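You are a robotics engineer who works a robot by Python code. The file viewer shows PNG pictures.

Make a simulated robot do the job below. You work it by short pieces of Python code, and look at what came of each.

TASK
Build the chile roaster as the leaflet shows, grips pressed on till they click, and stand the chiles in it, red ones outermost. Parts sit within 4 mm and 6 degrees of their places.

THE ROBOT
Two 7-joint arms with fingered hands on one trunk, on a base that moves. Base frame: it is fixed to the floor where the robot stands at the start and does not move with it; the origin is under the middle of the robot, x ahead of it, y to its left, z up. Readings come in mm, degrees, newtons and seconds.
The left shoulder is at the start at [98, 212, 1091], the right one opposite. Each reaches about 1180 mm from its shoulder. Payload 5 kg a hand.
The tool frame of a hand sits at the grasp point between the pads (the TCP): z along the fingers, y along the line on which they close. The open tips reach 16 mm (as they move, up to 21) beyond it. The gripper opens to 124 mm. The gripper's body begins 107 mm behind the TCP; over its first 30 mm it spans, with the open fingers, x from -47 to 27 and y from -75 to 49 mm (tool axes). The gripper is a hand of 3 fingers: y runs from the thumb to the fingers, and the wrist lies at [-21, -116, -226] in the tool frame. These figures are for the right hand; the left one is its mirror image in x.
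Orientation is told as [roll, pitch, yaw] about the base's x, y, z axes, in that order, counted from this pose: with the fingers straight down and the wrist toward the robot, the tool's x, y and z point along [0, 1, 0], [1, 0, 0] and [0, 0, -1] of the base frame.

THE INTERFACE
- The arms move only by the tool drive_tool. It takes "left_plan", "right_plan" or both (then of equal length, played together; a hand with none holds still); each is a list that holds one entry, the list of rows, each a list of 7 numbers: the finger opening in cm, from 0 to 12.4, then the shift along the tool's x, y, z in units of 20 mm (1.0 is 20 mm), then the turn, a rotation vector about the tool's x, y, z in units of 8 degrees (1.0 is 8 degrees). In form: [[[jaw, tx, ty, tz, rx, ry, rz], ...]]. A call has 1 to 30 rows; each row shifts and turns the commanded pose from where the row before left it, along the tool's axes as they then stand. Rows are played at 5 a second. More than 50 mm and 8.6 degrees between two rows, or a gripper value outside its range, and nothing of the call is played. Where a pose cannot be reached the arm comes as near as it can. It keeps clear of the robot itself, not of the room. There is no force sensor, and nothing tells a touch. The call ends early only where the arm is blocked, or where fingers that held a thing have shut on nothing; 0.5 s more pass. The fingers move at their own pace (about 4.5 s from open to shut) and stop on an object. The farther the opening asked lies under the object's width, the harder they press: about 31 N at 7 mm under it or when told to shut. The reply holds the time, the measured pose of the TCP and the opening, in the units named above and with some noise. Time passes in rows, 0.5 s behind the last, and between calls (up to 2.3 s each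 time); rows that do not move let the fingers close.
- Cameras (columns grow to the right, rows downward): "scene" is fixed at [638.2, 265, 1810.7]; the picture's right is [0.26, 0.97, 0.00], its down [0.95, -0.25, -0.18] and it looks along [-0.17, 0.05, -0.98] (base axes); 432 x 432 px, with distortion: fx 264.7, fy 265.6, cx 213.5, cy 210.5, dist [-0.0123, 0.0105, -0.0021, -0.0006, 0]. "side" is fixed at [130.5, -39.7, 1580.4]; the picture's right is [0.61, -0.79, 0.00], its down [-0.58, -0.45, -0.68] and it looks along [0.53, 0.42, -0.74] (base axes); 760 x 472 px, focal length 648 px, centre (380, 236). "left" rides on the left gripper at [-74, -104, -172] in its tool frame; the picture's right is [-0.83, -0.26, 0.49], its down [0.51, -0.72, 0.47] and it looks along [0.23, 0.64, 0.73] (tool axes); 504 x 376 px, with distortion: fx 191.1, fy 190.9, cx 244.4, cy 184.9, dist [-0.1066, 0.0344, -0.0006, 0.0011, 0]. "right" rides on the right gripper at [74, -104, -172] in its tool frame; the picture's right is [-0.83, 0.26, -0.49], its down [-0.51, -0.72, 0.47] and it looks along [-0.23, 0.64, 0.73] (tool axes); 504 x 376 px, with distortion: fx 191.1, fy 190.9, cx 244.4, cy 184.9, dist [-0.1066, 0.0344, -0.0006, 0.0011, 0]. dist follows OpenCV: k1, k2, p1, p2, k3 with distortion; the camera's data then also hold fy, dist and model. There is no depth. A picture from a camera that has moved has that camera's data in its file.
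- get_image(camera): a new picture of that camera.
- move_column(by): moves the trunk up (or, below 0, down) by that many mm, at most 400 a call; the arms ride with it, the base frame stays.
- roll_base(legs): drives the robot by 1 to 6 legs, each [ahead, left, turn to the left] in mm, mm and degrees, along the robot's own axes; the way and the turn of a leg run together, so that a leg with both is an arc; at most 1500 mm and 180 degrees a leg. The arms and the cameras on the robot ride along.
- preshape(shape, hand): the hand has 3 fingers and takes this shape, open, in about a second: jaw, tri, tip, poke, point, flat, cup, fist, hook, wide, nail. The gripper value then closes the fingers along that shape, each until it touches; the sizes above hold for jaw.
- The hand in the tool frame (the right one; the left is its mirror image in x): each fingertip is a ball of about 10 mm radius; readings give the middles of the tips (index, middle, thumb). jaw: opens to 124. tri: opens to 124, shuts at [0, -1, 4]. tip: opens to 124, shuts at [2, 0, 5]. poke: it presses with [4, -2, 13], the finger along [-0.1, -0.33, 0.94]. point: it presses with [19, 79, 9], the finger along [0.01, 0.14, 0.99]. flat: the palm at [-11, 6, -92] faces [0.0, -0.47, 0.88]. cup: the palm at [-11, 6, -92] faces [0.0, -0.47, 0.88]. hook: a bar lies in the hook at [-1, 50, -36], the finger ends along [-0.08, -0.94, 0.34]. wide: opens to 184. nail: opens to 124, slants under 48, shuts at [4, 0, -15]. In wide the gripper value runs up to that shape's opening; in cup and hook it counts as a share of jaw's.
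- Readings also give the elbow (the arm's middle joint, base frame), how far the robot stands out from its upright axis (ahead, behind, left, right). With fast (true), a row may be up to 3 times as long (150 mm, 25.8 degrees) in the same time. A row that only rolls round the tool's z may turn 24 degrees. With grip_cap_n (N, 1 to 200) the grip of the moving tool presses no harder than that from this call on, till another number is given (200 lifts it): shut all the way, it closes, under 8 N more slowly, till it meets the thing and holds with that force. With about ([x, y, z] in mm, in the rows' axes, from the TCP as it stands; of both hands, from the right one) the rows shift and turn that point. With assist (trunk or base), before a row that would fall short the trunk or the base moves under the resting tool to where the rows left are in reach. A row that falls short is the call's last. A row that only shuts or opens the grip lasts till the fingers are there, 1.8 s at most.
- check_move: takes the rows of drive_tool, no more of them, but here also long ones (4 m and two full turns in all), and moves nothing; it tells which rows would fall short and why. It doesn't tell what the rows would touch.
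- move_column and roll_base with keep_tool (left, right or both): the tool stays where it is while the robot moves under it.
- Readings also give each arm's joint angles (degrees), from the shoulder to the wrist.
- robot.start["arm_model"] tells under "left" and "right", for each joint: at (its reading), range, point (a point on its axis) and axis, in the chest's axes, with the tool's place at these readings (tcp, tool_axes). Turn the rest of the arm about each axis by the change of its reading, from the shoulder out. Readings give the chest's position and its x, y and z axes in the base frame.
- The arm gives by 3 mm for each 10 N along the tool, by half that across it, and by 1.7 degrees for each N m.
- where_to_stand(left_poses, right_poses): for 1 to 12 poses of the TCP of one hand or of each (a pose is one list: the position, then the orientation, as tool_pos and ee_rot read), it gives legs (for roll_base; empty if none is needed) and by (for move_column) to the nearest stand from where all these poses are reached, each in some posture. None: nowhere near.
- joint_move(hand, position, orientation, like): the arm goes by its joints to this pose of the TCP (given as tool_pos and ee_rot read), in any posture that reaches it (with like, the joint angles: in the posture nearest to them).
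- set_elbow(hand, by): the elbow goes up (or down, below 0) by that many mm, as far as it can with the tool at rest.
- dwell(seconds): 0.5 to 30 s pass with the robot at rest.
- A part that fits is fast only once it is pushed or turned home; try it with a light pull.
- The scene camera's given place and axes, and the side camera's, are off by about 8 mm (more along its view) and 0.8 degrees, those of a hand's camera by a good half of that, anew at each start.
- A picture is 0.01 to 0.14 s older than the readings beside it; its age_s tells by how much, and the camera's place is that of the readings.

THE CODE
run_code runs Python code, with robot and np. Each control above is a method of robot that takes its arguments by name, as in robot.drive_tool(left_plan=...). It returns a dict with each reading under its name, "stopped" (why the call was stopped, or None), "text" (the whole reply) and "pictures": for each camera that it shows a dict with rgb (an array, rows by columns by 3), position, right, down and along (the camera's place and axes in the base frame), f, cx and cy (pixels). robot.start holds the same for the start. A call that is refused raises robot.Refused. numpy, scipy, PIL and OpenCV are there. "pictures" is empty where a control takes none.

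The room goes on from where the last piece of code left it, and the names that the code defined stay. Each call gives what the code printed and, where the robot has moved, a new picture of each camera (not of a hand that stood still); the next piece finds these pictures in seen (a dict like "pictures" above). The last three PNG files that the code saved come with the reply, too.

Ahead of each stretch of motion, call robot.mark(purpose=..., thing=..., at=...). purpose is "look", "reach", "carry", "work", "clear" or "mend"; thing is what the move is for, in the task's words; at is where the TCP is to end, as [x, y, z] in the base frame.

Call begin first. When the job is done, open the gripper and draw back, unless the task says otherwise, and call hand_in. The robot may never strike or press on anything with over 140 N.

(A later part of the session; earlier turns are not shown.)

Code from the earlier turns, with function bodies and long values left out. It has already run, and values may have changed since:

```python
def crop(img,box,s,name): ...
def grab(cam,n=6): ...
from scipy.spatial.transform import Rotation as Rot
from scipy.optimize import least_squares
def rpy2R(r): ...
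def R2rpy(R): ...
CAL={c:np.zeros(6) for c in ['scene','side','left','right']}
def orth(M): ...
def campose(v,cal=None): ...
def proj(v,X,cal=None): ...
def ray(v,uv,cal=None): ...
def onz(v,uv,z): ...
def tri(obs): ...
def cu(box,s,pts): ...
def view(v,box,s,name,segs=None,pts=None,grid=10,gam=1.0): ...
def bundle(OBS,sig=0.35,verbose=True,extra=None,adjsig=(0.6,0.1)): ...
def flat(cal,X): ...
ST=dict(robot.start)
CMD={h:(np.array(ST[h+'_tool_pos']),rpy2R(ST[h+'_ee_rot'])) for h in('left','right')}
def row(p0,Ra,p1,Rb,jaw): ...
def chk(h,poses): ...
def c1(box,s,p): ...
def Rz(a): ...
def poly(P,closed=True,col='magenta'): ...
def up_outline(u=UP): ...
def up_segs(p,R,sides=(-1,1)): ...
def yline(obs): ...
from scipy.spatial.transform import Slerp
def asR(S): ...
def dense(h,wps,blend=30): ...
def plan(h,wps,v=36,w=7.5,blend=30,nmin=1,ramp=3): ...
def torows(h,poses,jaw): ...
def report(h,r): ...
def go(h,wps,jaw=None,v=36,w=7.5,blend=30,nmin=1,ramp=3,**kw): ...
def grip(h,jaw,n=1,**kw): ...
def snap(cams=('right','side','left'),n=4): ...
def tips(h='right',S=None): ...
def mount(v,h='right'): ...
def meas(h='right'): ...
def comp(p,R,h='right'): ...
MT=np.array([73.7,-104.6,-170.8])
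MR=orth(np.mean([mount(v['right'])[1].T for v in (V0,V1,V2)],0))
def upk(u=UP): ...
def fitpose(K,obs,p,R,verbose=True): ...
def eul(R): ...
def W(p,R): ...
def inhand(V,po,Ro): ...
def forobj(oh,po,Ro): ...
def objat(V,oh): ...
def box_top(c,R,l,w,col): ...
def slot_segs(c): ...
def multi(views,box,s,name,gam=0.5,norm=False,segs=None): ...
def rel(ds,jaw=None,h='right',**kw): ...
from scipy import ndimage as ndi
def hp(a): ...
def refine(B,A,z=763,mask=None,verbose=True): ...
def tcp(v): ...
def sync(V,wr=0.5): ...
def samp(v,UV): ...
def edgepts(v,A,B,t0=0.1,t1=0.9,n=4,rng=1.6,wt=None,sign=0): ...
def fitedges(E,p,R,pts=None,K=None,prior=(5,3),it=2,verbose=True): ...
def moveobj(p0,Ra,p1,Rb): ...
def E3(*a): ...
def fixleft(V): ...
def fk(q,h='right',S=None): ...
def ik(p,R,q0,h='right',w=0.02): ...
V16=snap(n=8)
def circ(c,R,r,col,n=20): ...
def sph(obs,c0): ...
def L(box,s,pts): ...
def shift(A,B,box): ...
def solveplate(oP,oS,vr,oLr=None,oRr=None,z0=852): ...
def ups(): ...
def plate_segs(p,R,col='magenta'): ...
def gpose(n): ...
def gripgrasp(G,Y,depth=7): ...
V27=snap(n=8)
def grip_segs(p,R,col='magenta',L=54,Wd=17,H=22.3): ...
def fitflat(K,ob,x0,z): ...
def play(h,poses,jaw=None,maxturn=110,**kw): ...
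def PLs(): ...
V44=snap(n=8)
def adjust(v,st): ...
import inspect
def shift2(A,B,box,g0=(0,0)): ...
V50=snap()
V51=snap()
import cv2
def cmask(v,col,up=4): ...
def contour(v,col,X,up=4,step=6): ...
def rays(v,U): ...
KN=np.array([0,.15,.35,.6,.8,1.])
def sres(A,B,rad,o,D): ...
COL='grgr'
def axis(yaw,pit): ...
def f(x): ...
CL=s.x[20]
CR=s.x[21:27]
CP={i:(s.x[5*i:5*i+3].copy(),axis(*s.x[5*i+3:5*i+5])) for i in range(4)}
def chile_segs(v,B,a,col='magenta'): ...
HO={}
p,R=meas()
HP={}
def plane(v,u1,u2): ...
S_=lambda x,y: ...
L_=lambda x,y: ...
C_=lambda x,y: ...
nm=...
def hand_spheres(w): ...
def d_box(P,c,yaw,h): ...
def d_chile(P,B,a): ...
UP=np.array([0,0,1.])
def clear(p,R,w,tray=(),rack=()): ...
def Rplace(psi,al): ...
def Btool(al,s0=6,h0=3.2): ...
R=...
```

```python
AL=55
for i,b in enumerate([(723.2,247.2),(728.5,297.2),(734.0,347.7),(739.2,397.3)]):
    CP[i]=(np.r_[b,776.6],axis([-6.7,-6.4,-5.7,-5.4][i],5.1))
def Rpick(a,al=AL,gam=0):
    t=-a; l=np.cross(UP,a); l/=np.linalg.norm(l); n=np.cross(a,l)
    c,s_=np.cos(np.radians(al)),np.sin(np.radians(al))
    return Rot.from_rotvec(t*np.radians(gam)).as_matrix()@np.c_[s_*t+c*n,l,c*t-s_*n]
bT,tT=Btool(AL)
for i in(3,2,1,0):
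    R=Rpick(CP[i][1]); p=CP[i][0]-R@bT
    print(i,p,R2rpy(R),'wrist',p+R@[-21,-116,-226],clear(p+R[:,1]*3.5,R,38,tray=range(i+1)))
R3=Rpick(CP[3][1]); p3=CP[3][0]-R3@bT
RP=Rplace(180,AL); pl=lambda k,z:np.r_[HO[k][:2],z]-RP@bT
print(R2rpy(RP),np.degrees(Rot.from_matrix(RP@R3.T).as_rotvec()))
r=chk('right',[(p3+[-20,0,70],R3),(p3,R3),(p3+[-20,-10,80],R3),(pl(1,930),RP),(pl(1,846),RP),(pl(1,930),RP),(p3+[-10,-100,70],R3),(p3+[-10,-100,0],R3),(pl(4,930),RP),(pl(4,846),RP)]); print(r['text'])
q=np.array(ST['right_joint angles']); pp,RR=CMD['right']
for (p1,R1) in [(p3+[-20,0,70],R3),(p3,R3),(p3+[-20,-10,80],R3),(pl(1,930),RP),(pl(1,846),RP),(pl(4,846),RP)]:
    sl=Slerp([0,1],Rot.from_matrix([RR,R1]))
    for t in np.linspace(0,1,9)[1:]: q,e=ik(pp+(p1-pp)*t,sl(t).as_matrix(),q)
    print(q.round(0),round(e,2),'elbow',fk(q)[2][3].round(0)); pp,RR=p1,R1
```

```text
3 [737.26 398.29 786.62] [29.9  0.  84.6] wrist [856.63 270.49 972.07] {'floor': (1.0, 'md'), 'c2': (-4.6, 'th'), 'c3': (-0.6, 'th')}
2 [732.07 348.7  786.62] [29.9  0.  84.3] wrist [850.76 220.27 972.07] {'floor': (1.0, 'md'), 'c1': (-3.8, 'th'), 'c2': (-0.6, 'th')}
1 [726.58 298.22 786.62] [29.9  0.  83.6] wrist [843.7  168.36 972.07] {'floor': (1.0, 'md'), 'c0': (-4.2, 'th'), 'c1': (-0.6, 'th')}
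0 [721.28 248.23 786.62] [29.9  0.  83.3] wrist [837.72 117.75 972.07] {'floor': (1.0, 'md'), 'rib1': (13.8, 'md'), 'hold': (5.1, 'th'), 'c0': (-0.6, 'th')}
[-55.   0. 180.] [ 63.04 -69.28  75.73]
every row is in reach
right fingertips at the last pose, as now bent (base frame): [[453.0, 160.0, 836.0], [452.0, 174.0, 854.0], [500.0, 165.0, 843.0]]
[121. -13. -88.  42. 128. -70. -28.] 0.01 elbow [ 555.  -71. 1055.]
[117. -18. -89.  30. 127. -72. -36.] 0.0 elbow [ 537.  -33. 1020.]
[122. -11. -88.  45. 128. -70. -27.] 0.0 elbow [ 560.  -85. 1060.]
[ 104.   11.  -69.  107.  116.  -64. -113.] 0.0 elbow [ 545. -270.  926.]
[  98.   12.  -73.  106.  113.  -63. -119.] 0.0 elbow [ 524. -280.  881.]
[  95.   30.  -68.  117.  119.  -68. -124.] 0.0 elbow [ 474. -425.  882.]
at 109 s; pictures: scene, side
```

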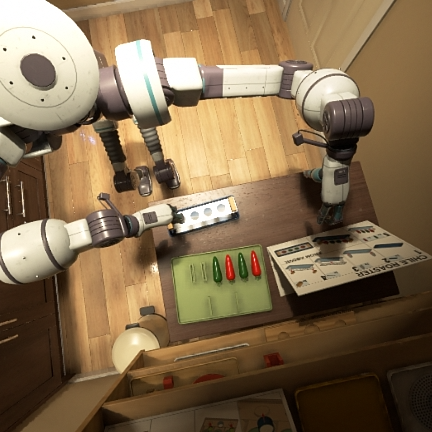

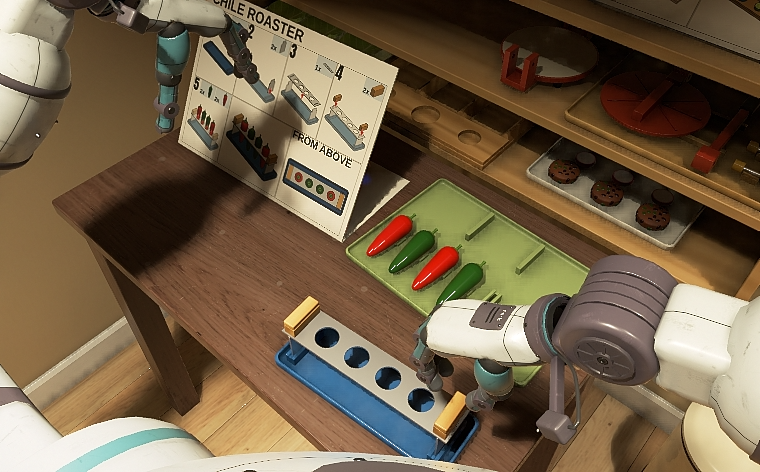

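```python
for u in [(350+10/8,195+400/8),(350+530/8,195+8/8)]: print(onz(V50['side'],u,766))
for u in [(350+110/8,195+345/8),(350+550/8,195+25/8)]: print(onz(V50['side'],u,759))
def pickpose(i,gam=4,lat=1.5,al=AL,s0=6,zf=770):
    B,a=CP[i]; R0=Rpick(a,al); R=Rpick(a,al,gam); b,t=Btool(al,s0)
    p=B-R@b; p=p+R0[:,1]*lat
    p[2]+=zf-(p+R@[-16,25.5,10])[2]
    return p,R
for gam in(-4,0,3,5,8):
  for lat in(0,1.5,3):
    p,R=pickpose(3,gam,lat); print(gam,lat,clear(p+R[:,1]*3.5,R,38,tray=range(4)), 'B in tool',R.T@(CP[3][0]-p))
```

```text
[659.06 442.73 766.  ]
[819.03 425.72 766.  ]
[688.45 440.1  759.  ]
[823.32 423.01 759.  ]
-4 0 {'floor': (1.5, 'md'), 'c2': (-7.7, 'th'), 'c3': (-0.7, 'th')} B in tool [-5.84 -0.67  6.1 ]
-4 1.5 {'floor': (1.5, 'md'), 'c2': (-6.5, 'th'), 'c3': (-2.2, 'th')} B in tool [-5.78 -2.17  6.02]
-4 3 {'floor': (1.5, 'md'), 'c2': (-5.3, 'th'), 'c3': (-3.7, 'th')} B in tool [-5.72 -3.67  5.93]
0 0 {'floor': (1.0, 'md'), 'c2': (-4.6, 'th'), 'c3': (-0.6, 'th')} B in tool [-6.76 -0.8   7.7 ]
0 1.5 {'floor': (1.0, 'md'), 'c2': (-3.3, 'th'), 'c3': (-2.1, 'th')} B in tool [-6.76 -2.3   7.7 ]
0 3 {'floor': (1.0, 'md'), 'c2': (-2.1, 'th'), 'c3': (-3.6, 'th')} B in tool [-6.76 -3.8   7.7 ]
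3 0 {'floor': (0.7, 'md'), 'c2': (-2.4, 'th'), 'c3': (-0.4, 'th')} B in tool [-7.44 -0.73  8.88]
3 1.5 {'floor': (0.7, 'md'), 'c2': (-1.2, 'th'), 'c3': (-1.8, 'th')} B in tool [-7.48 -2.23  8.94]
3 3 {'floor': (0.7, 'md'), 'c2': (0.1, 'th'), 'c3': (-3.3, 'th')} B in tool [-7.53 -3.72  9.01]
5 0 {'floor': (0.4, 'md'), 'c2': (-1.0, 'th'), 'c3': (-0.1, 'th')} B in tool [-7.88 -0.6   9.65]
5 1.5 {'floor': (0.4, 'md'), 'c2': (0.2, 'th'), 'c3': (-1.5, 'th')} B in tool [-7.96 -2.1   9.75]
5 3 {'floor': (0.4, 'md'), 'c2': (1.6, 'th'), 'c3': (-2.9, 'th')} B in tool [-8.03 -3.59  9.86]
8 0 {'floor': (0.1, 'md'), 'c2': (0.9, 'th'), 'c3': (0.5, 'th')} B in tool [-8.52 -0.3  10.77]
8 1.5 {'floor': (0.1, 'md'), 'c2': (2.3, 'th'), 'c3': (-0.9, 'th')} B in tool [-8.64 -1.79 10.94]
8 3 {'floor': (0.1, 'md'), 'c2': (3.5, 'th'), 'c3': (-2.2, 'th')} B in tool [-8.76 -3.27 11.11]
at 109 s; pictures: none, as the robot has not moved
```

```python
pG,RG=pickpose(3,gam=3,lat=0.8,al=67,s0=6,zf=773.5)
print(pG,R2rpy(RG),clear(pG+RG[:,1]*2,RG,36,tray=range(4)),'B in tool',RG.T@(CP[3][0]-pG))
sync(V51)
pre=pG+RG[:,1]*2+[0,0,24]
robot.mark(purpose='reach',thing='red chile',at=[float(x) for x in pG])
r=go('right',[(pre+[-12,-12,55],RG),(pre,RG)],jaw=36,v=44,blend=45)
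V52=snap(); fixleft(V52); sync(V52)
def tipviz(V,box_half=(34,30,30),s=7,name='a.png',gam=.7,chs=()):
    S=V['right']['ST']; p=np.array(S['right_tool_pos']); R=rpy2R(S['right_ee_rot']); T=tips('right',S)+R[:,2]*5.5
    vs=[V['side'],V['left'],V['right']]; bxs=[]; sg=[]
    for v,hh in zip(vs,box_half):
        u=proj(v,T.mean(0))[0].astype(int); bxs.append((u[0]-hh,u[1]-hh-8,u[0]+hh,u[1]+hh+8)); o=campose(v)[0]; g=[]
        for c in T:
            d=(c-o)/np.linalg.norm(c-o); e=np.cross(d,UP); e/=np.linalg.norm(e); g+=circ(c,np.c_[e,np.cross(d,e),d],9.7,'cyan')
        for B,a in chs: g+=chile_segs(v,B,a)
        sg.append(g)
    multi(vs,bxs,s,name,gam=gam,segs=sg)
tipviz(V52,chs=[CP[3],CP[2]]); print(ST['right_fingertips'],ST['right_joint angles'],ST['right_elbow'])
```

```text
[735.78 399.81 789.24] [17.89  2.99 84.33] {'floor': (4.3, 'md'), 'c2': (-1.3, 'th'), 'c3': (-0.5, 'th')} B in tool [-7.39 -1.5  11.  ]
bias [-0.19  0.44  0.29] [0.22 0.27 0.06]
t 112.5 stopped None pos [735.5 401.8 813.1] rot [17.9, 2.9, 84.6] open 34.7 | err [-0.48  0.   -0.04] [ 0.09 -0.    0.27]
bias [ 0.15  0.09 -0.47] [ 0.09 -0.09  0.22]
[[8.7, 26.9, 4.3], [-15.0, 28.3, 5.3], [-0.5, -28.2, 4.5]] [122.2, -13.1, -92.5, 45.3, 120.0, -63.2, -28.2] [553.1, -65.9, 1059.7]
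at 112 s; pictures: scene, right, side, a.png
```

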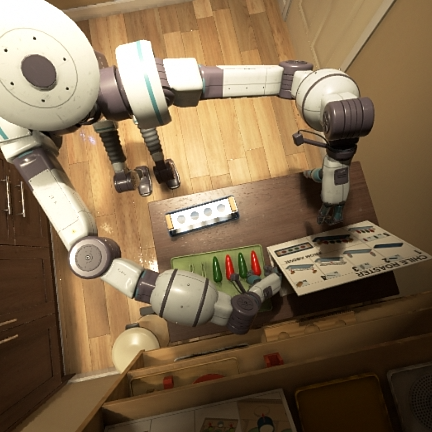

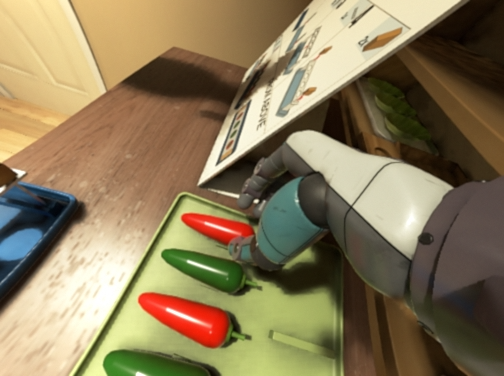

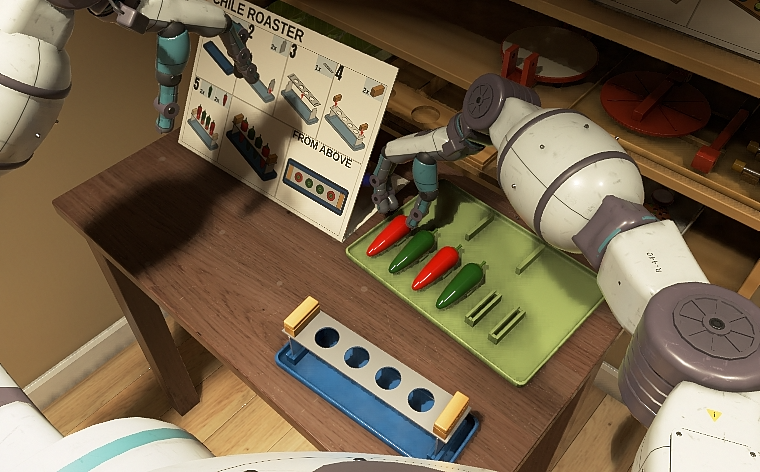

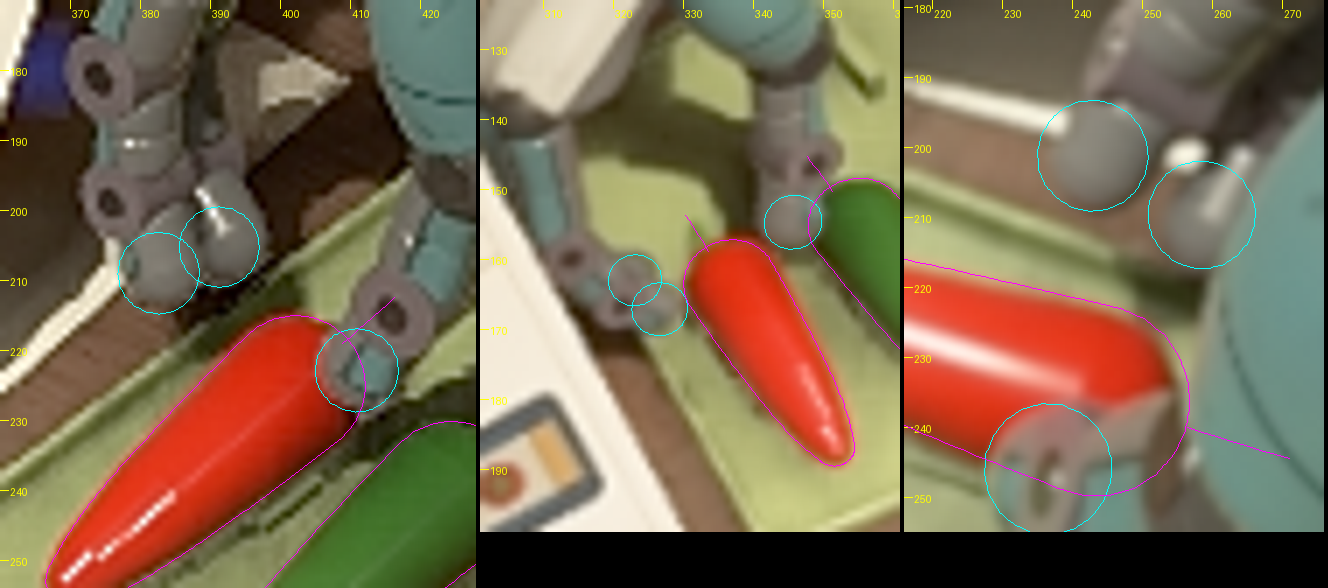

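```python
DZ=5.5
def dzoff(R): return -DZ*R[:,2]-DZ*UP
def fitshift(v,ids,occ=None,step=1):
    Os=[]
    for i in ids:
        U=contour(v,COL[i],CP[i][0]-35*CP[i][1])
        if len(U)==0: continue
        o,D=rays(v,U); e=sres(CP[i][0]-CL*CP[i][1],CP[i][0],CR-.4,o,D); k=np.abs(e)<5
        if occ is not None: k&=~occ(U)
        Os.append((i,o,D[k]))
    f=lambda x:np.r_[np.concatenate([sres(CP[i][0]-CL*CP[i][1],CP[i][0],CR+(x[3] if COL[i]=='g' else x[4]),o+x[:3],D) for i,o,D in Os]),x[3:]*.5]
    s=least_squares(f,np.zeros(5),loss='soft_l1',f_scale=.4); print('cam shift',s.x,'rms',np.median(np.abs(s.fun)).round(2),'sd',np.sqrt(np.diag(np.linalg.inv(s.jac.T@s.jac)))*.5); return s.x[:3]
occ=lambda U:(U[:,0]>226)&(U[:,1]>232)&(U[:,1]<272)|(U[:,0]>251)&(U[:,1]<272)
v=V52['right']; x=fitshift(v,[3,2,1],occ); print('world-offset prediction',dzoff(RG)); print(tcp(v)[0],meas()[0])
for i in(3,2,1): fitshift(v,[i],occ)
v['adj']=np.r_[x,0,0,0]
view(v,(90,180,290,376),5.5,'a.png',gam=.8,segs=sum([chile_segs(v,*CP[i]) for i in range(4)],[])+[(np.array([659.06,442.73,766]),np.array([819.03,425.72,766]),'cyan')])
view(V52['side'],(360,170,440,250),12,'b.png',gam=.6,pts=tips()-[0,0,DZ])
```

```text
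cam shift [ 0.73  0.38  1.18 -1.   -0.41] rms 0.3 sd [0.18 0.07 0.26 0.08 0.06]
world-offset prediction [ 1.71  0.1  -0.27]
[736.76 401.97 812.24] [735.5 401.8 813.1]
cam shift [ -3.28   7.69 -16.83  -0.    -1.12] rms 0.14 sd [1.61 3.9  9.5  1.   0.43]
cam shift [ 0.75  1.34 -2.76 -1.39  0.  ] rms 0.22 sd [0.24 0.35 1.79 0.16 1.  ]
cam shift [1.24 0.57 9.88 0.   0.35] rms 0.24 sd [0.19 0.09 1.55 1.   0.16]
at 112 s; pictures: a.png, b.png
```

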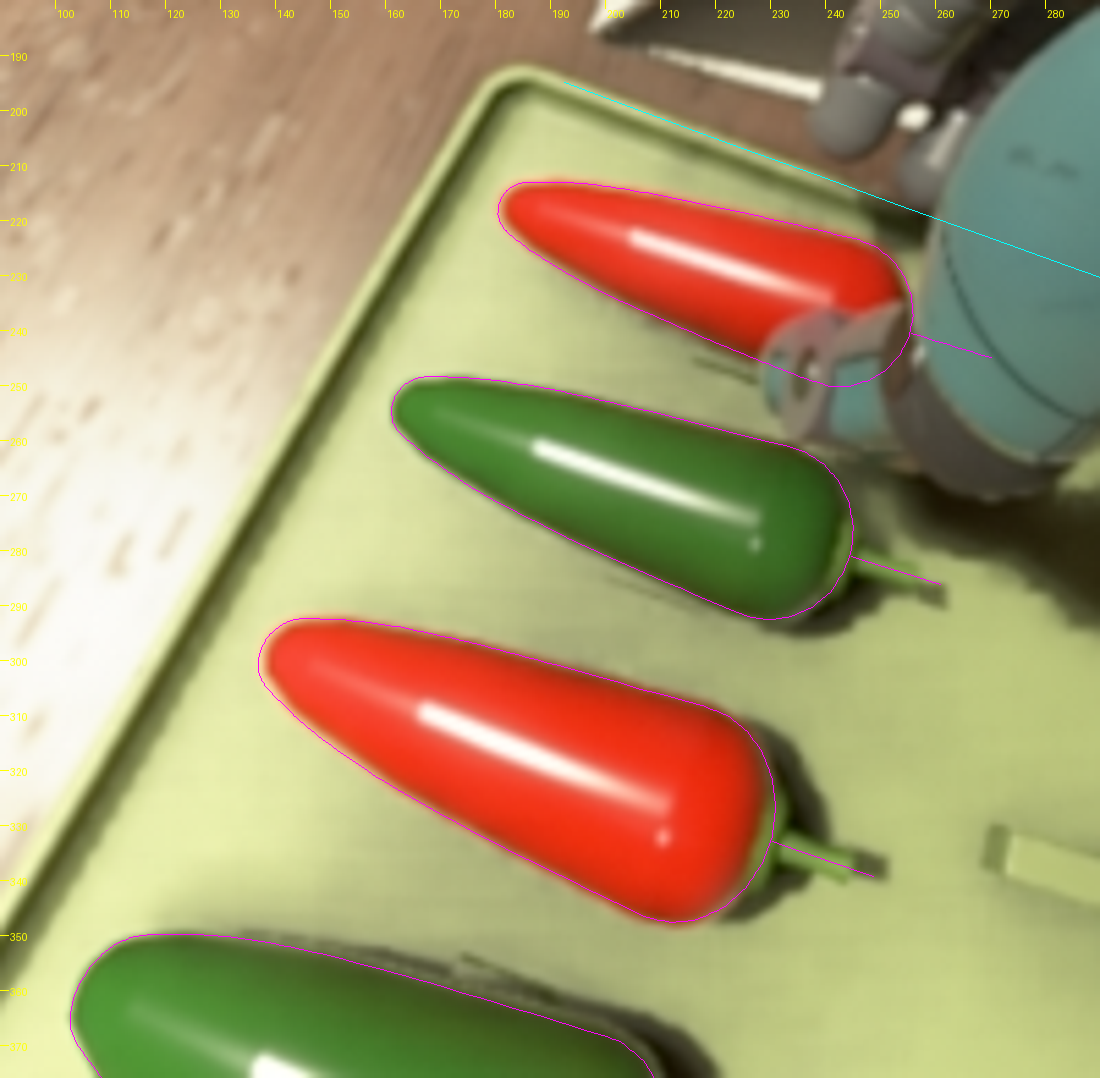

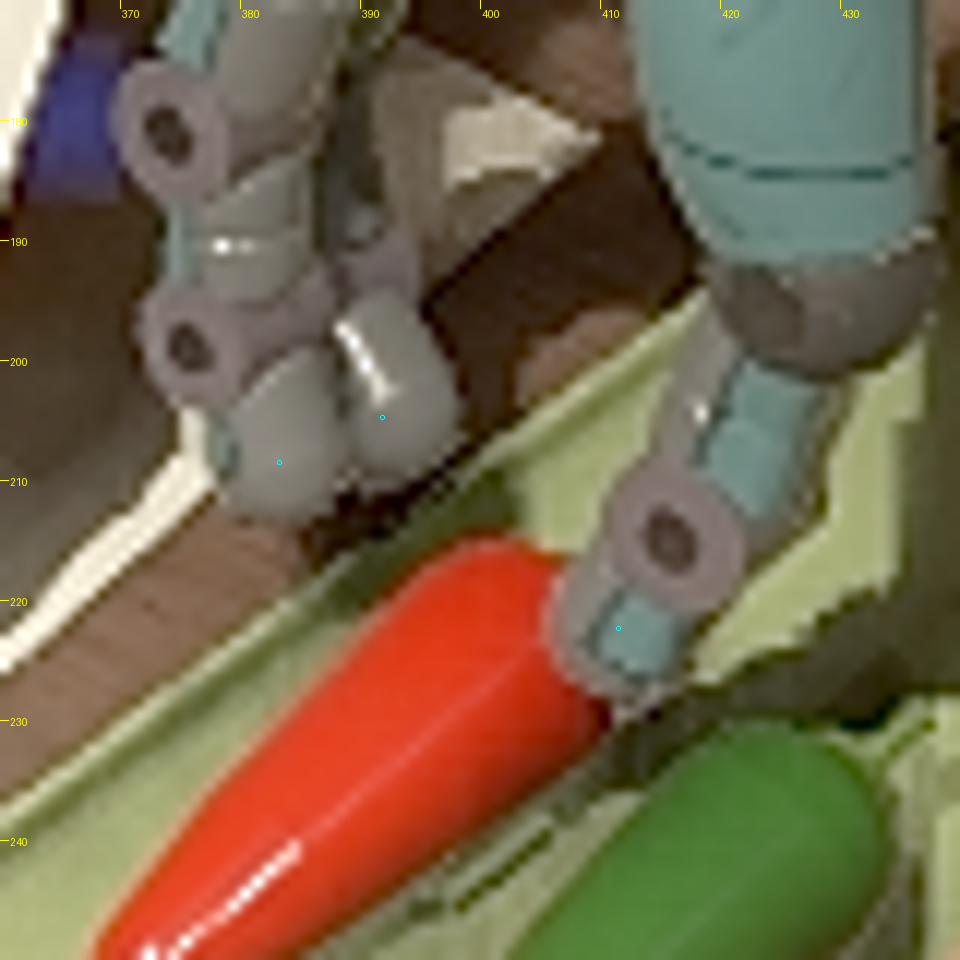

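```python
off=np.array([-1.7,-.4,-.2]); y_=RG[:,1]
ps=[pG+off+y_*2+UP*20,pG+off+y_*2+UP*12,pG+off+y_*2+UP*6,pG+off+y_*1.5+UP*2.5,pG+off+y_*.5+UP*.3]
r=play('right',[(q,RG) for q in ps],[36,36,36,36,33],grip_cap_n=10)
r=play('right',[(pG+off,RG)]*3,[20,20,20],grip_cap_n=10)
V53=snap(); fixleft(V53)
print(ST['right_fingertips'])
def withdz(V):
    v=V['right']; v.pop('adj',None); v['adj']=np.r_[dzoff(rpy2R(v['ST']['right_ee_rot'])),0,0,0]; return v
v=withdz(V53)
multi([v,V53['side']],[(150,170,290,290),(355,180,455,280)],6,'a.png',gam=.8,segs=[sum([chile_segs(w,*CP[i]) for i in (2,3)],[]) for w in (v,V53['side'])])
```

```text
t 113.8 stopped None pos [735.6 400.9 792.3] rot [17.6, 2.6, 84.5] open 34.4 | err [1.47 0.99 2.98] [ 0.36 -0.33  0.18]
t 115.2 stopped None pos [735.3 400.7 791.1] rot [17.6, 2.9, 84.6] open 28.0 | err [1.22 1.29 2.06] [ 0.06 -0.3   0.28]
[[8.4, 23.1, 5.0], [-15.6, 24.1, 4.8], [1.1, -25.5, 4.2]]
at 115 s; pictures: scene, right, side, a.png
```

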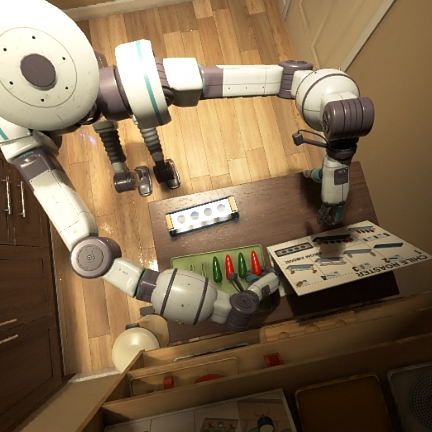

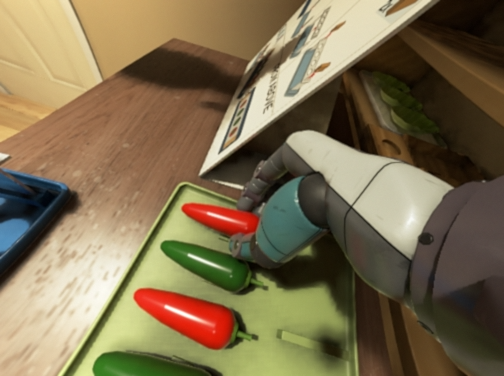

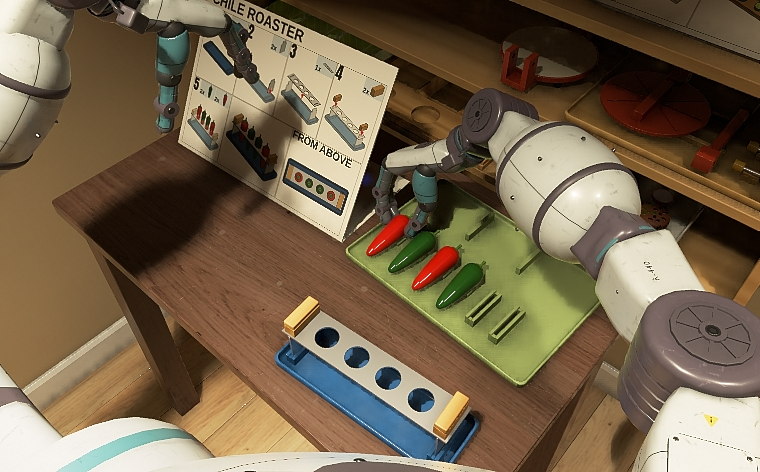

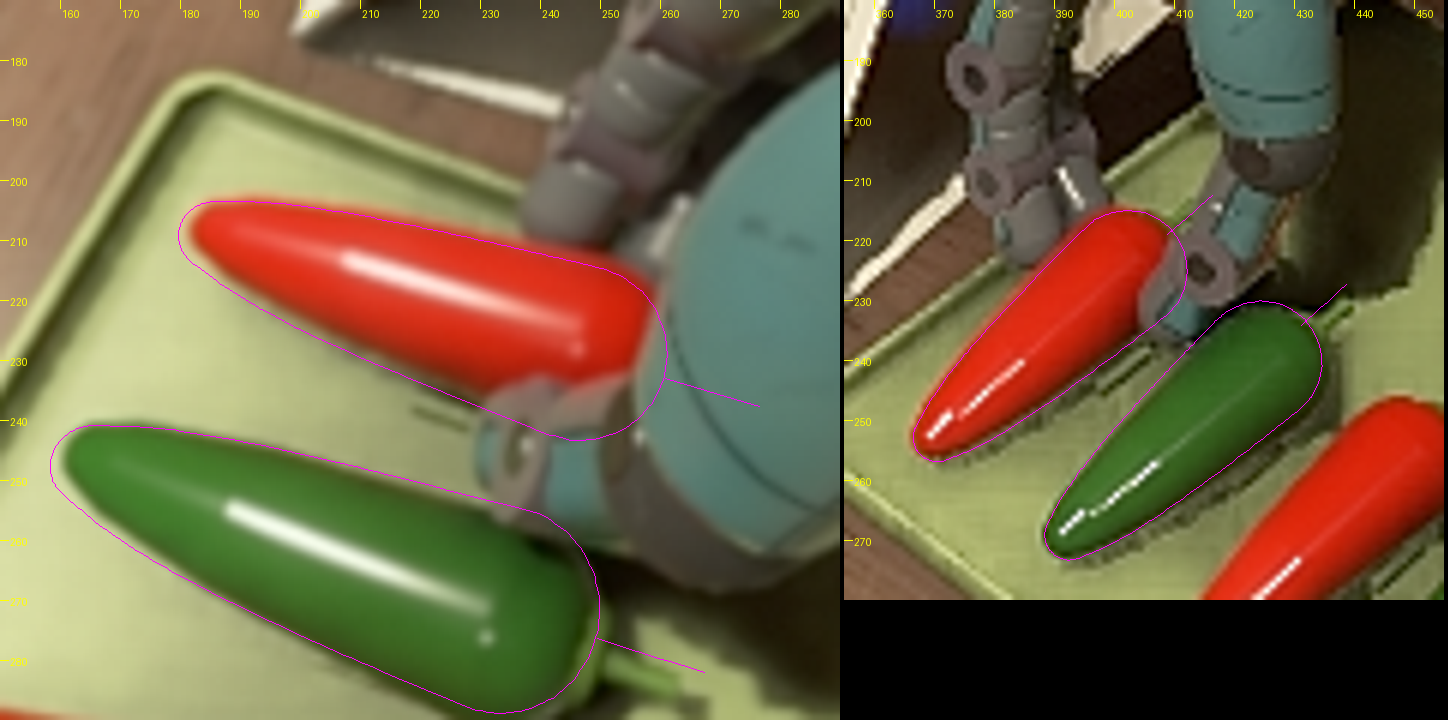

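```python
robot.mark(purpose='carry',thing='red chile',at=[473,323,845])
r=rel([[0,0.5,3],[0,0.5,9],[0,0,19],[0,-2,33],[-2,-6,48]])
V54=snap(); fixleft(V54); print(ST['right_fingertips'])
v=withdz(V54)
print('inhand tip shift',shift(V53['right'],V54['right'],(178,200,230,232)))
multi([V53['right'],v],(160,170,280,270),6,'a.png',gam=.8)
```

```text
t 116.7 stopped None pos [733.9 394.4 839.1] rot [17.6, 2.9, 84.5] open 28.0 | err [1.82 0.99 2.06] [ 0.06 -0.3   0.18]
[[8.4, 23.1, 5.0], [-15.6, 24.1, 4.8], [-0.1, -25.3, 3.2]]
inhand tip shift [0.89 1.55]
at 117 s; pictures: scene, right, side, a.png
```

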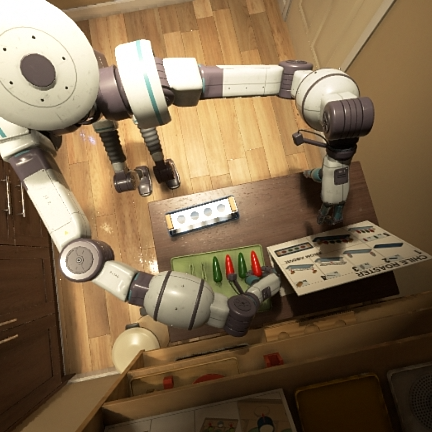

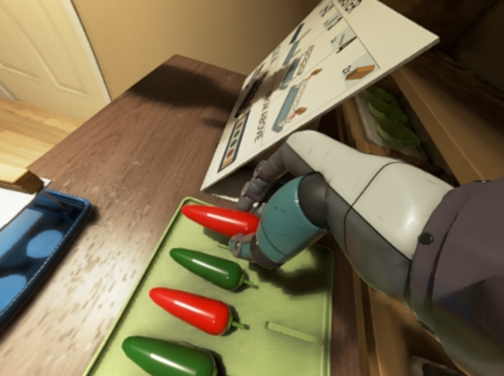

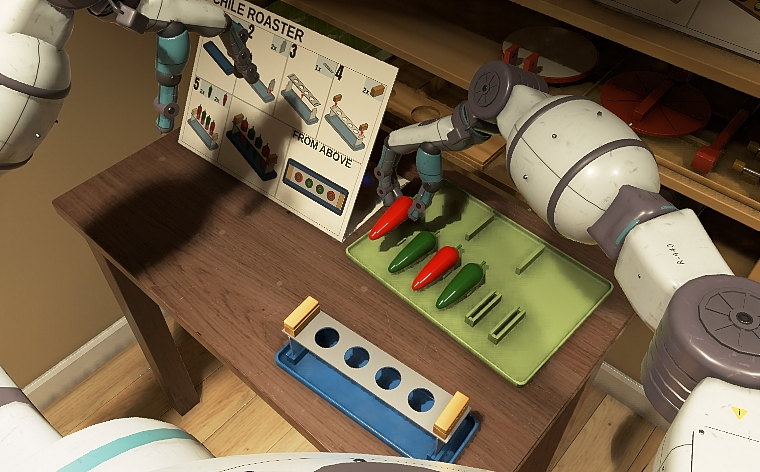

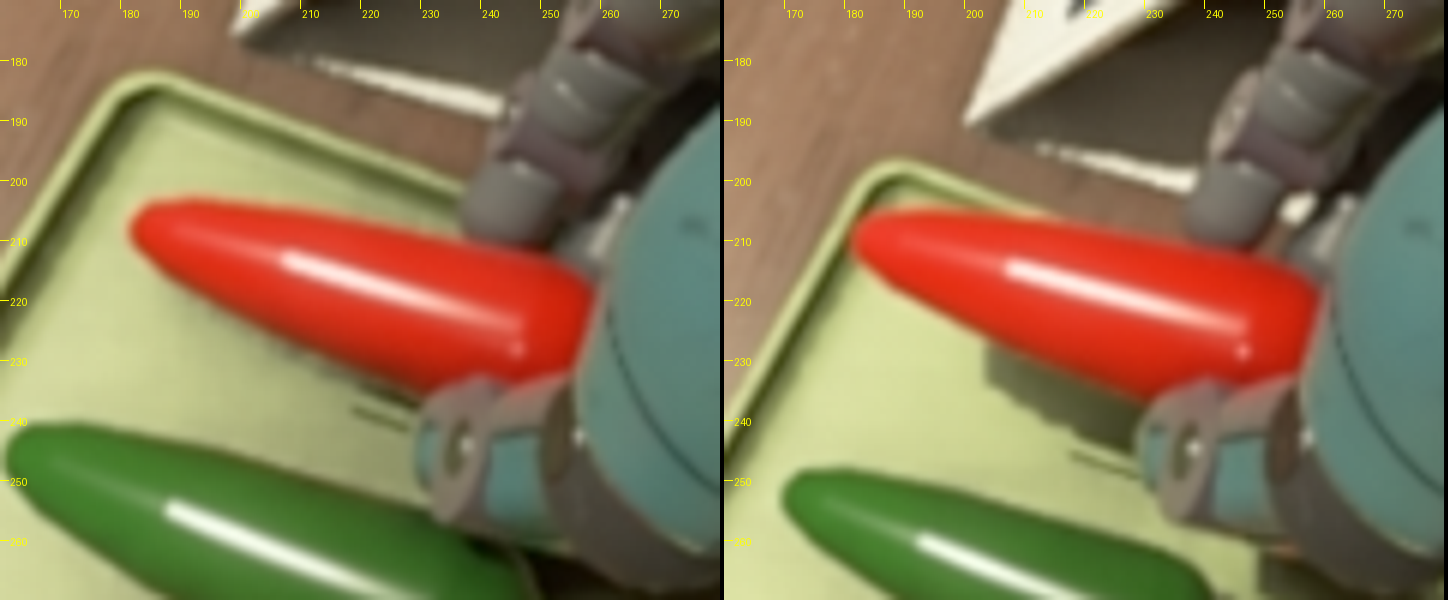

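```python
def handmask(v,S,U,grow=1.5,front=None):
    # contour points hidden by, or lying against, the hand
    R=rpy2R(S['right_ee_rot']); P,r,N=hand_spheres(S['right_opening']); P=np.array(S['right_tool_pos'])+dzoff(R)+P@R.T
    o,D=rays(v,U); C=P-o; k=np.array([n not in('cam','cb','fl','wr') or v['cam']!='right' for n in N])
    if front is not None: k&=np.linalg.norm(C,axis=1)<np.linalg.norm(front-o)+12
    d=np.sqrt(np.maximum((C[k]**2).sum(1)[None]-(D@C[k].T)**2,0))-r[k][None]
    return d.min(1)<grow
def fitchile(V,col,B0,a0,cams=('side','left','right'),prior=(3,6),tol=6,verbose=True):
    S=V['right']['ST']; e1=np.cross(a0,[0.1,1,0.05]); e1/=np.linalg.norm(e1); e2=np.cross(a0,e1); x=np.zeros(5+len(cams))
    def pose(x): a=a0+np.radians(x[3])*e1+np.radians(x[4])*e2; return B0+x[:3],a/np.linalg.norm(a)
    for tl in(tol,2.5):
        B,a=pose(x); Os=[]
        for j,c in enumerate(cams):
            v=V[c]
            for s_ in (45,25,60,5,70):
                U=contour(v,col,B-s_*a)
                if len(U)>8: break
            if len(U)<8: continue
            U=U[~handmask(v,S,U,front=B)]
            if len(U)<8: continue
            o,D=rays(v,U); e=sres(B-CL*a,B,CR-.4,o,D); D=D[np.abs(e)<tl]
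            if len(D)>5: Os.append((j,o,D,{'side':2,'left':1,'right':1.3,'scene':.7}[c]))
        def f(x):
            B,a=pose(x); return np.r_[np.concatenate([sres(B-CL*a,B,CR+x[5+j]-(.9 if col=='g' else .1),o,D)*w for j,o,D,w in Os]),x[:3]/prior[0],x[3:5]/prior[1],x[5:]*4]
        s=least_squares(f,x,loss='soft_l1',f_scale=.7); x=s.x
    if verbose: print('fit',x,[(cams[j],len(D)) for j,o,D,w in Os],'med',np.median(np.abs(s.fun)).round(2))
    return pose(x)
def mytcp(V):
    S=V['right']['ST']; v=dict(V['right']); v.pop('adj',None); p,R=tcp(v)
    return .5*(p+S['right_tool_pos'])-DZ*UP,orth(R+rpy2R(S['right_ee_rot']))
def showchile(V,B,a,name='a.png',cams=('side','left','right'),hh=(45,45,55),s=4.6,extra=[]):
    vs=[V[c] for c in cams]; bxs=[]
    for v,h in zip(vs,hh):
        u=proj(v,B-35*a)[0].astype(int); bxs.append((u[0]-h,u[1]-h-10,u[0]+h,u[1]+h+10))
    multi(vs,bxs,s,name,gam=.8,segs=[chile_segs(v,B,a,'cyan')+extra for v in vs])
p0,R0=mytcp(V53); p1,R1=mytcp(V54)
B0=p1+R1@R0.T@(CP[3][0]-p0); a0=R1@R0.T@CP[3][1]
B,a=fitchile(V54,'r',B0,a0); showchile(V54,B,a)
bh,ah=R1.T@(B-p1),R1.T@a; print('in hand',bh,ah,'alpha',np.degrees(np.arccos(-ah[2])))
def placepose(k,zB,psi,bh,ah):
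    al=np.degrees(np.arctan2(-ah[0],-ah[2])); R=Rplace(psi,al); w=np.cross(R@ah,UP); R=Rot.from_rotvec(w).as_matrix()@R
    return np.r_[HO[k][:2],zB]-R@bh+DZ*UP,R
for psi in(150,160,170,180):
    p,R=placepose(1,847,psi,bh,ah); print(psi,p,R2rpy(R),clear(p+dzoff(R),R,38), 'tips z',(p-DZ*UP+np.array(ST['right_fingertips'])@R.T)[:,2])
```

```text
fit [-3.49 -3.68  8.34 21.31  0.82 -1.57  0.    0.12] [('side', 18), ('right', 19)] med 0.88
in hand [ 1.33 -2.7   1.71] [-0.73 -0.01 -0.68] alpha 46.838742000064485
150 [471.23 324.96 854.6 ] [-10.13 -63.77 158.06] {'plate': (8.0, 'ix'), 'gL': (2.5, 'th')} tips z [839.23 856.78 847.34]
160 [471.67 324.77 854.6 ] [-10.13 -63.77 168.06] {'plate': (8.0, 'ix'), 'gL': (0.2, 'th')} tips z [839.23 856.78 847.34]
170 [472.13 324.65 854.6 ] [-10.13 -63.77 178.06] {'plate': (8.0, 'ix'), 'gL': (-1.6, 'th')} tips z [839.23 856.78 847.34]
180 [472.61 324.61 854.6 ] [ -10.13  -63.77 -171.94] {'plate': (8.0, 'ix'), 'gL': (-2.7, 'th')} tips z [839.23 856.78 847.34]
at 117 s; pictures: a.png
```

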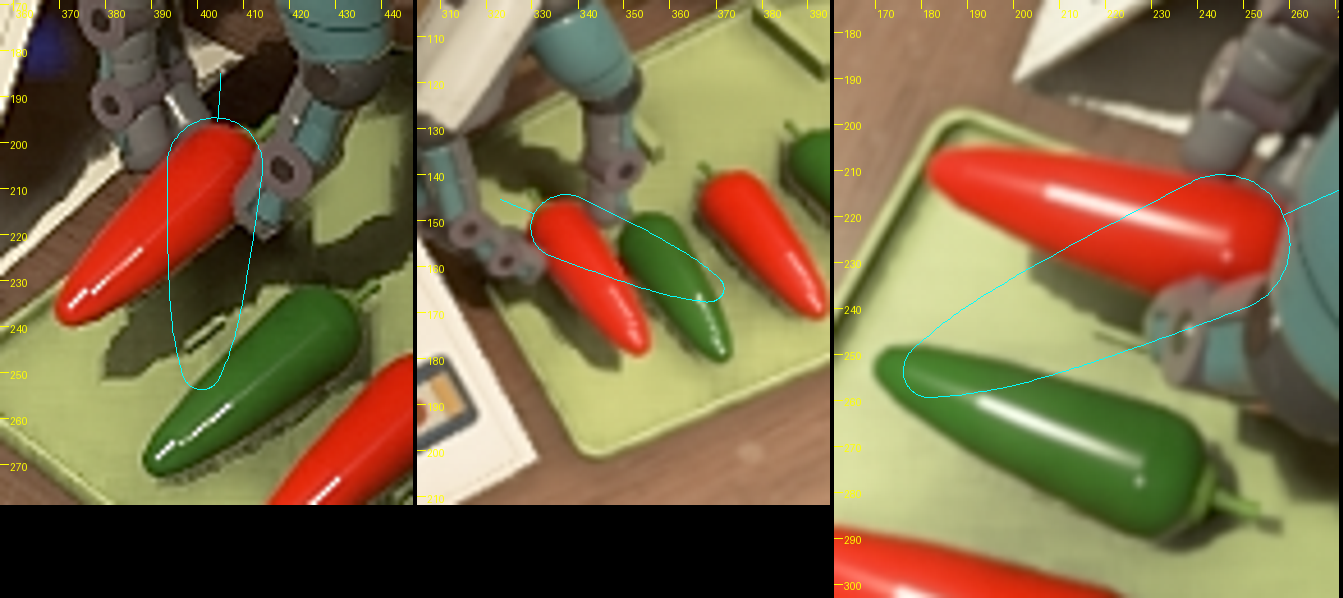

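```python
def mytcp(V):
    S=V['right']['ST']; v=dict(V['right']); v.pop('adj',None); p,R=tcp(v)
    return .5*(p+S['right_tool_pos'])-DZ*UP,orth(.5*(R+rpy2R(S['right_ee_rot'])))
p0,R0=mytcp(V53); p1,R1=mytcp(V54); print(p0,R2rpy(R0),p1,R2rpy(R1))
B0=p1+R1@R0.T@(CP[3][0]-p0); a0=R1@R0.T@CP[3][1]
B,a=fitchile(V54,'r',B0,a0); showchile(V54,B,a)
bh,ah=R1.T@(B-p1),R1.T@a; print('in hand',bh,ah,'alpha',np.degrees(np.arccos(-ah[2])))
for psi in(150,160,170,180):
    p,R=placepose(1,847,psi,bh,ah); print(psi,p,R2rpy(R),R@ah,clear(p+dzoff(R),R,38), 'tips z',(p-DZ*UP+np.array(ST['right_fingertips'])@R.T)[:,2])
```

```text
[735.5  400.62 785.55] [0. 0. 0.] [733.85 394.88 833.4 ] [ 3.66  3.19 20.87]
fit [-2.79  0.14  7.49  2.28 -0.11 -0.94 -0.   -0.36] [('side', 12), ('left', 8), ('right', 8)] med 0.86
in hand [-0.2  -1.97  1.58] [-0.61 -0.64 -0.46] alpha 62.422826274432346
150 [473.93 325.27 852.1 ] [ -3.87 -78.42 170.43] [-0.05  0.09  0.99] {'plate': (-11.0, 'ix'), 'gL': (9.4, 'th')} tips z [825.51 839.89 859.4 ]
160 [474.27 325.54 852.1 ] [  -3.87  -78.42 -179.57] [-0.07  0.08  0.99] {'plate': (-11.0, 'ix'), 'gL': (9.7, 'th')} tips z [825.51 839.89 859.4 ]
170 [474.57 325.86 852.1 ] [  -3.87  -78.42 -169.57] [-0.08  0.07  0.99] {'plate': (-11.0, 'ix'), 'gL': (10.5, 'th')} tips z [825.51 839.89 859.4 ]
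180 [474.8  326.23 852.1 ] [  -3.87  -78.42 -159.57] [-0.09  0.05  0.99] {'plate': (-11.0, 'ix'), 'gL': (11.7, 'th')} tips z [825.51 839.89 859.4 ]
at 117 s; pictures: a.png
```

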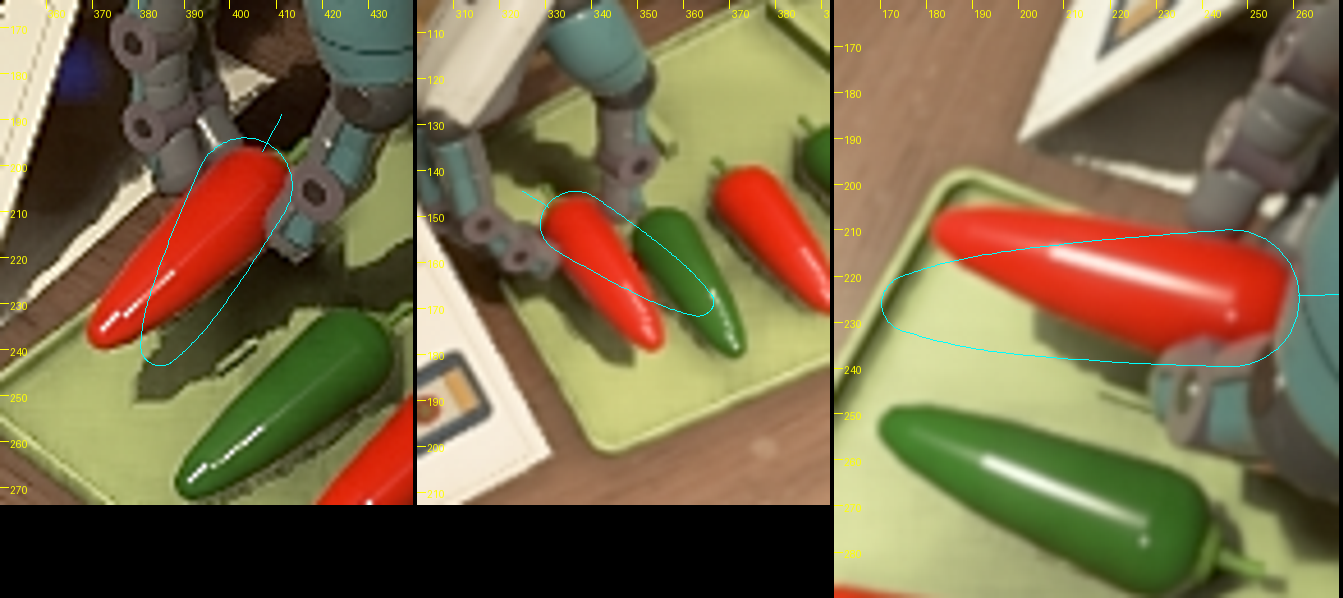

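```python
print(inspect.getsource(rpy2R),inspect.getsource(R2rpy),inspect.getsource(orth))
import types,builtins
for fn in [rpy2R,R2rpy,Rz,eul,go,plan,dense,play,torows,rel,grip,chk,fk,ik,snap,grab,fixleft,sync,W,tcp,tips,meas,proj,ray,campose,onz,tri,row,report,asR,circ,view,multi]:
    def nm(c): 
        s=set(c.co_names)
        for k in c.co_consts:
            if isinstance(k,types.CodeType): s|=nm(k)
        return s
    print(fn.__name__,[n for n in nm(fn.__code__) if n in globals() and not isinstance(globals()[n],(types.ModuleType,types.FunctionType,type))],end='; ')
R0=np.array([[0,1,0],[1,0,0],[0,0,-1.]]).T
print('\n',R2rpy(CMD['right'][1]),ST['right_ee_rot'])
```

```text
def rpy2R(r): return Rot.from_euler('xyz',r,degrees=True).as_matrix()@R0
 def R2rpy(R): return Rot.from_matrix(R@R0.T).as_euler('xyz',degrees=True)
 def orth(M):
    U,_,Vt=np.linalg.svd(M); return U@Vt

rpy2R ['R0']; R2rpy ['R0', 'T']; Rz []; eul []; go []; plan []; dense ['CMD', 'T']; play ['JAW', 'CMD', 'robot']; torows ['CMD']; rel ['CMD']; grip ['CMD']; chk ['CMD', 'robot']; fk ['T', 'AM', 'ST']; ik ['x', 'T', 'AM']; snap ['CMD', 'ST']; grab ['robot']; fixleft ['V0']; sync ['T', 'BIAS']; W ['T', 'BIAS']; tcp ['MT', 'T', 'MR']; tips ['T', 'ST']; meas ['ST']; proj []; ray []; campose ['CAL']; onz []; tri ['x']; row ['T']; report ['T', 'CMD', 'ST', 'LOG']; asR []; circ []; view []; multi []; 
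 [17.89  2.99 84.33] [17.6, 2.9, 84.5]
at 117 s; pictures: none, as the robot has not moved
```

```python
def heldfit(Va,Vb,i,show=True):
    pa,Ra=mytcp(Va); pb,Rb=mytcp(Vb); withdz(Vb)
    B,a=fitchile(Vb,COL[i],pb+Rb@Ra.T@(CP[i][0]-pa),Rb@Ra.T@CP[i][1])
    if show: showchile(Vb,B,a)
    b_,a_=Rb.T@(B-pb),Rb.T@a; print('in hand',b_,a_,'alpha',np.degrees(np.arccos(-a_[2])).round(1)); return b_,a_
bh,ah=heldfit(V53,V54,3)
for psi in(150,160,170,180):
    p,R=placepose(1,847,psi,bh,ah); print(psi,p,R2rpy(R),R@ah,clear(p+dzoff(R),R,38), 'tips z',(p-DZ*UP+np.array(ST['right_fingertips'])@R.T)[:,2])
```

```text
fit [ 2.37  3.6  -3.65 -2.6  -2.96  1.29  0.75  0.21] [('side', 62), ('left', 29), ('right', 62)] med 0.7
in hand [-9.53  1.47 10.13] [-0.94  0.05 -0.35] alpha 69.6
150 [467.19 315.67 847.04] [-69.54  -2.94 150.  ] [-0.  0.  1.] {'plate': (2.1, 'ix'), 'gL': (15.9, 'md'), 'gR': (9.8, 'cb')} tips z [833.12 855.7  839.22]
160 [469.31 314.91 847.04] [-69.54  -2.94 160.  ] [-0.  0.  1.] {'plate': (2.1, 'ix'), 'gL': (20.0, 'md'), 'gR': (8.7, 'cb')} tips z [833.12 855.7  839.22]
170 [471.52 314.53 847.04] [-69.54  -2.94 170.  ] [-0.  0.  1.] {'plate': (2.1, 'ix'), 'gL': (24.4, 'md'), 'gR': (20.7, 'p1')} tips z [833.12 855.7  839.22]
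180 [473.76 314.55 847.04] [-69.54  -2.94 180.  ] [-0. -0.  1.] {'plate': (2.1, 'ix')} tips z [833.12 855.7  839.22]
at 117 s; pictures: a.png
```

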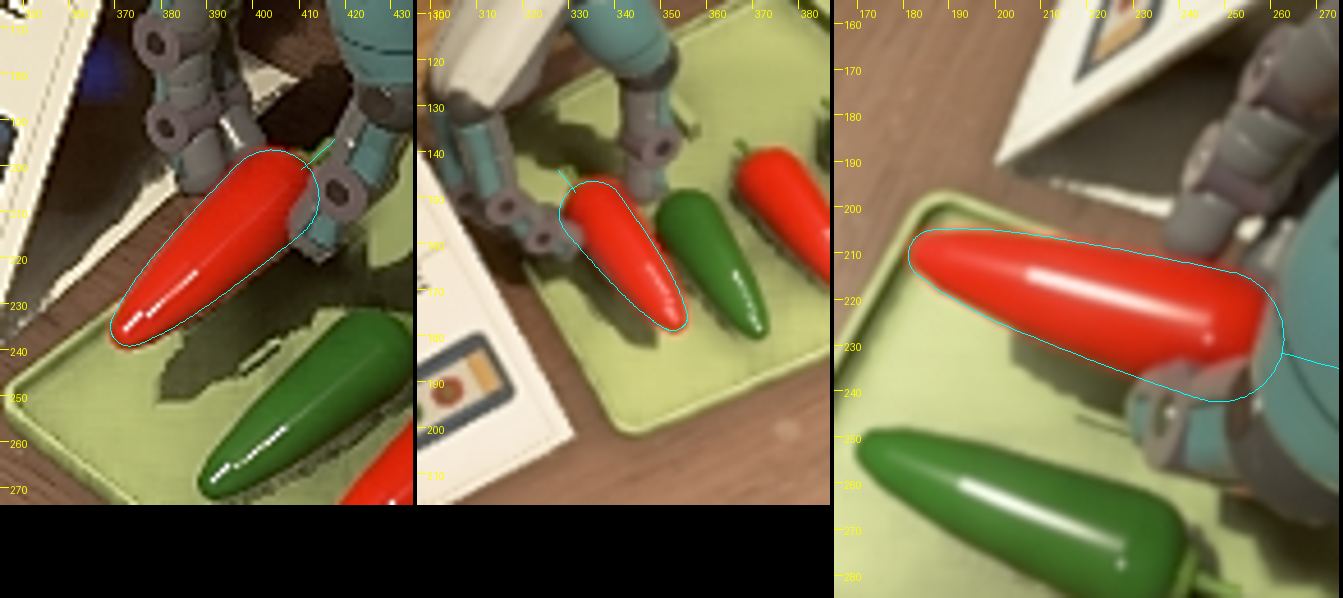

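```python
def cmask(v,col,up=4):
    a=np.asarray(v['rgb'],np.float32); a=cv2.resize(a,None,fx=up,fy=up,interpolation=cv2.INTER_CUBIC); R_,G_,B_=a[...,0],a[...,1],a[...,2]
    if col=='r':
        e=R_-1.25*G_; mx=ndi.maximum_filter(e,4*up+1); m=(e>.42*mx)&(e>22)&(G_<.68*R_)&(mx>45)
    else: m=(R_<0.79*G_)&(B_<0.7*G_)&(G_>25)
    return m.astype(np.uint8)
bh,ah=heldfit(V53,V54,3)
def pathclear(poses,w,held=None,tray=(),rack=()):
    best={}
    for j,(p,R) in enumerate(poses):
        c=clear(p+dzoff(R),R,w,tray,rack)
        P,r,N=hand_spheres(w); P=p+P@R.T
        if held is not None:
            t=np.linspace(0,1,8); Q=p-DZ*UP+(held[0]-(1-t)[:,None]*CL*held[1])@R.T; rq=np.interp(t,KN,CR)
            c['chile-floor']=((Q[:,2]-rq).min()-766,''); c['chile-plate']=((d_box(Q,np.array([474,249.2,821.5]),1.08,np.array([29.3,135,1]))-rq).min(),'')
            for nm_,cc in(('gL',[472.3,370.9,835]),('gR',[476,126.2,835])): c['chile-'+nm_]=((d_box(Q,np.array(cc),1,np.array([26.7,8.5,11.5]))-rq).min(),'')
            for i in tray: c['chile-c%d'%i]=((d_chile(Q,*CP[i])-rq).min(),'')
            for k in rack: c['chile-h%d'%k]=((d_chile(Q,np.r_[HO[k][:2],843.5],UP)-rq).min(),'')
        c['leaflet']=((464-P[:,1]-r).min(),''); c['shelf']=((np.hypot(np.maximum(928-P[:,0],0),np.minimum(np.maximum(np.abs(P[:,2]-928)-10,0),np.maximum(np.abs(P[:,2]-1118)-10,0)))-r).min(),'')
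        for k,x in c.items():
            if k not in best or x[0]<best[k][0]: best[k]=(round(float(x[0]),1),x[1],j)
    return {k:x for k,x in best.items() if x[0]<30}
pP,RPl=placepose(1,922,178,bh,ah); print(pP,R2rpy(RPl))
cur=CMD['right'][0]
path=plan('right',[(cur+[-60,-40,75],None),(pP+[40,0,25],None),(pP,RPl)],v=40,w=8.3,blend=50)
print(len(path),pathclear(path,28,(bh,ah),tray=range(3)))
print(np.array([np.r_[a_,R2rpy(b_)] for a_,b_ in path]).round(0))
print(robot.check_move(right_plan=[torows('right',path,20)])['text'])
```

```text
fit [ 0.94  1.87 -0.    0.56 -1.9  -0.34 -0.22 -0.39] [('side', 58), ('left', 44), ('right', 67)] med 0.49
in hand [-7.26 -0.57  7.13] [-0.92  0.03 -0.4 ] alpha 66.5
[471.57 317.97 923.7 ] [-66.5   -1.58 178.  ]
24 {'chile-plate': (15.8, '', 23), 'chile-gL': (26.3, '', 23), 'leaflet': (11.1, '', 0)}
[[728. 390. 843.  18.   3.  84.]
 [716. 382. 858.  18.   3.  84.]
 [696. 370. 882.  18.   3.  84.]
 [668. 356. 905.  18.   3.  84.]
 [634. 345. 920.  18.   3.  84.]
 [598. 337. 929.  18.   3.  84.]
 [561. 329. 938.  18.   3.  84.]
 [523. 321. 945.  17.   2.  86.]
 [508. 318. 947.  12.  -3.  91.]
 [505. 318. 945.   8.  -7.  96.]
 [503. 318. 943.   2. -10. 102.]
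 [500. 318. 942.  -3. -13. 108.]
 [497. 318. 940.  -9. -16. 115.]
 [495. 318. 938. -16. -17. 122.]
 [492. 318. 936. -22. -18. 129.]
 [489. 318. 935. -29. -18. 136.]
 [487. 318. 933. -35. -18. 143.]
 [484. 318. 931. -42. -16. 150.]
 [481. 318. 930. -48. -14. 157.]
 [479. 318. 928. -53. -11. 163.]
 [476. 318. 926. -59.  -8. 169.]
 [474. 318. 925. -63.  -5. 174.]
 [472. 318. 924. -66.  -2. 177.]
 [472. 318. 924. -67.  -2. 178.]]
every row is in reach
right fingertips at the last pose, as now bent (base frame): [[449.0, 321.0, 916.0], [449.0, 330.0, 938.0], [497.0, 320.0, 923.0]]
at 117 s; pictures: scene, side, a.png
```

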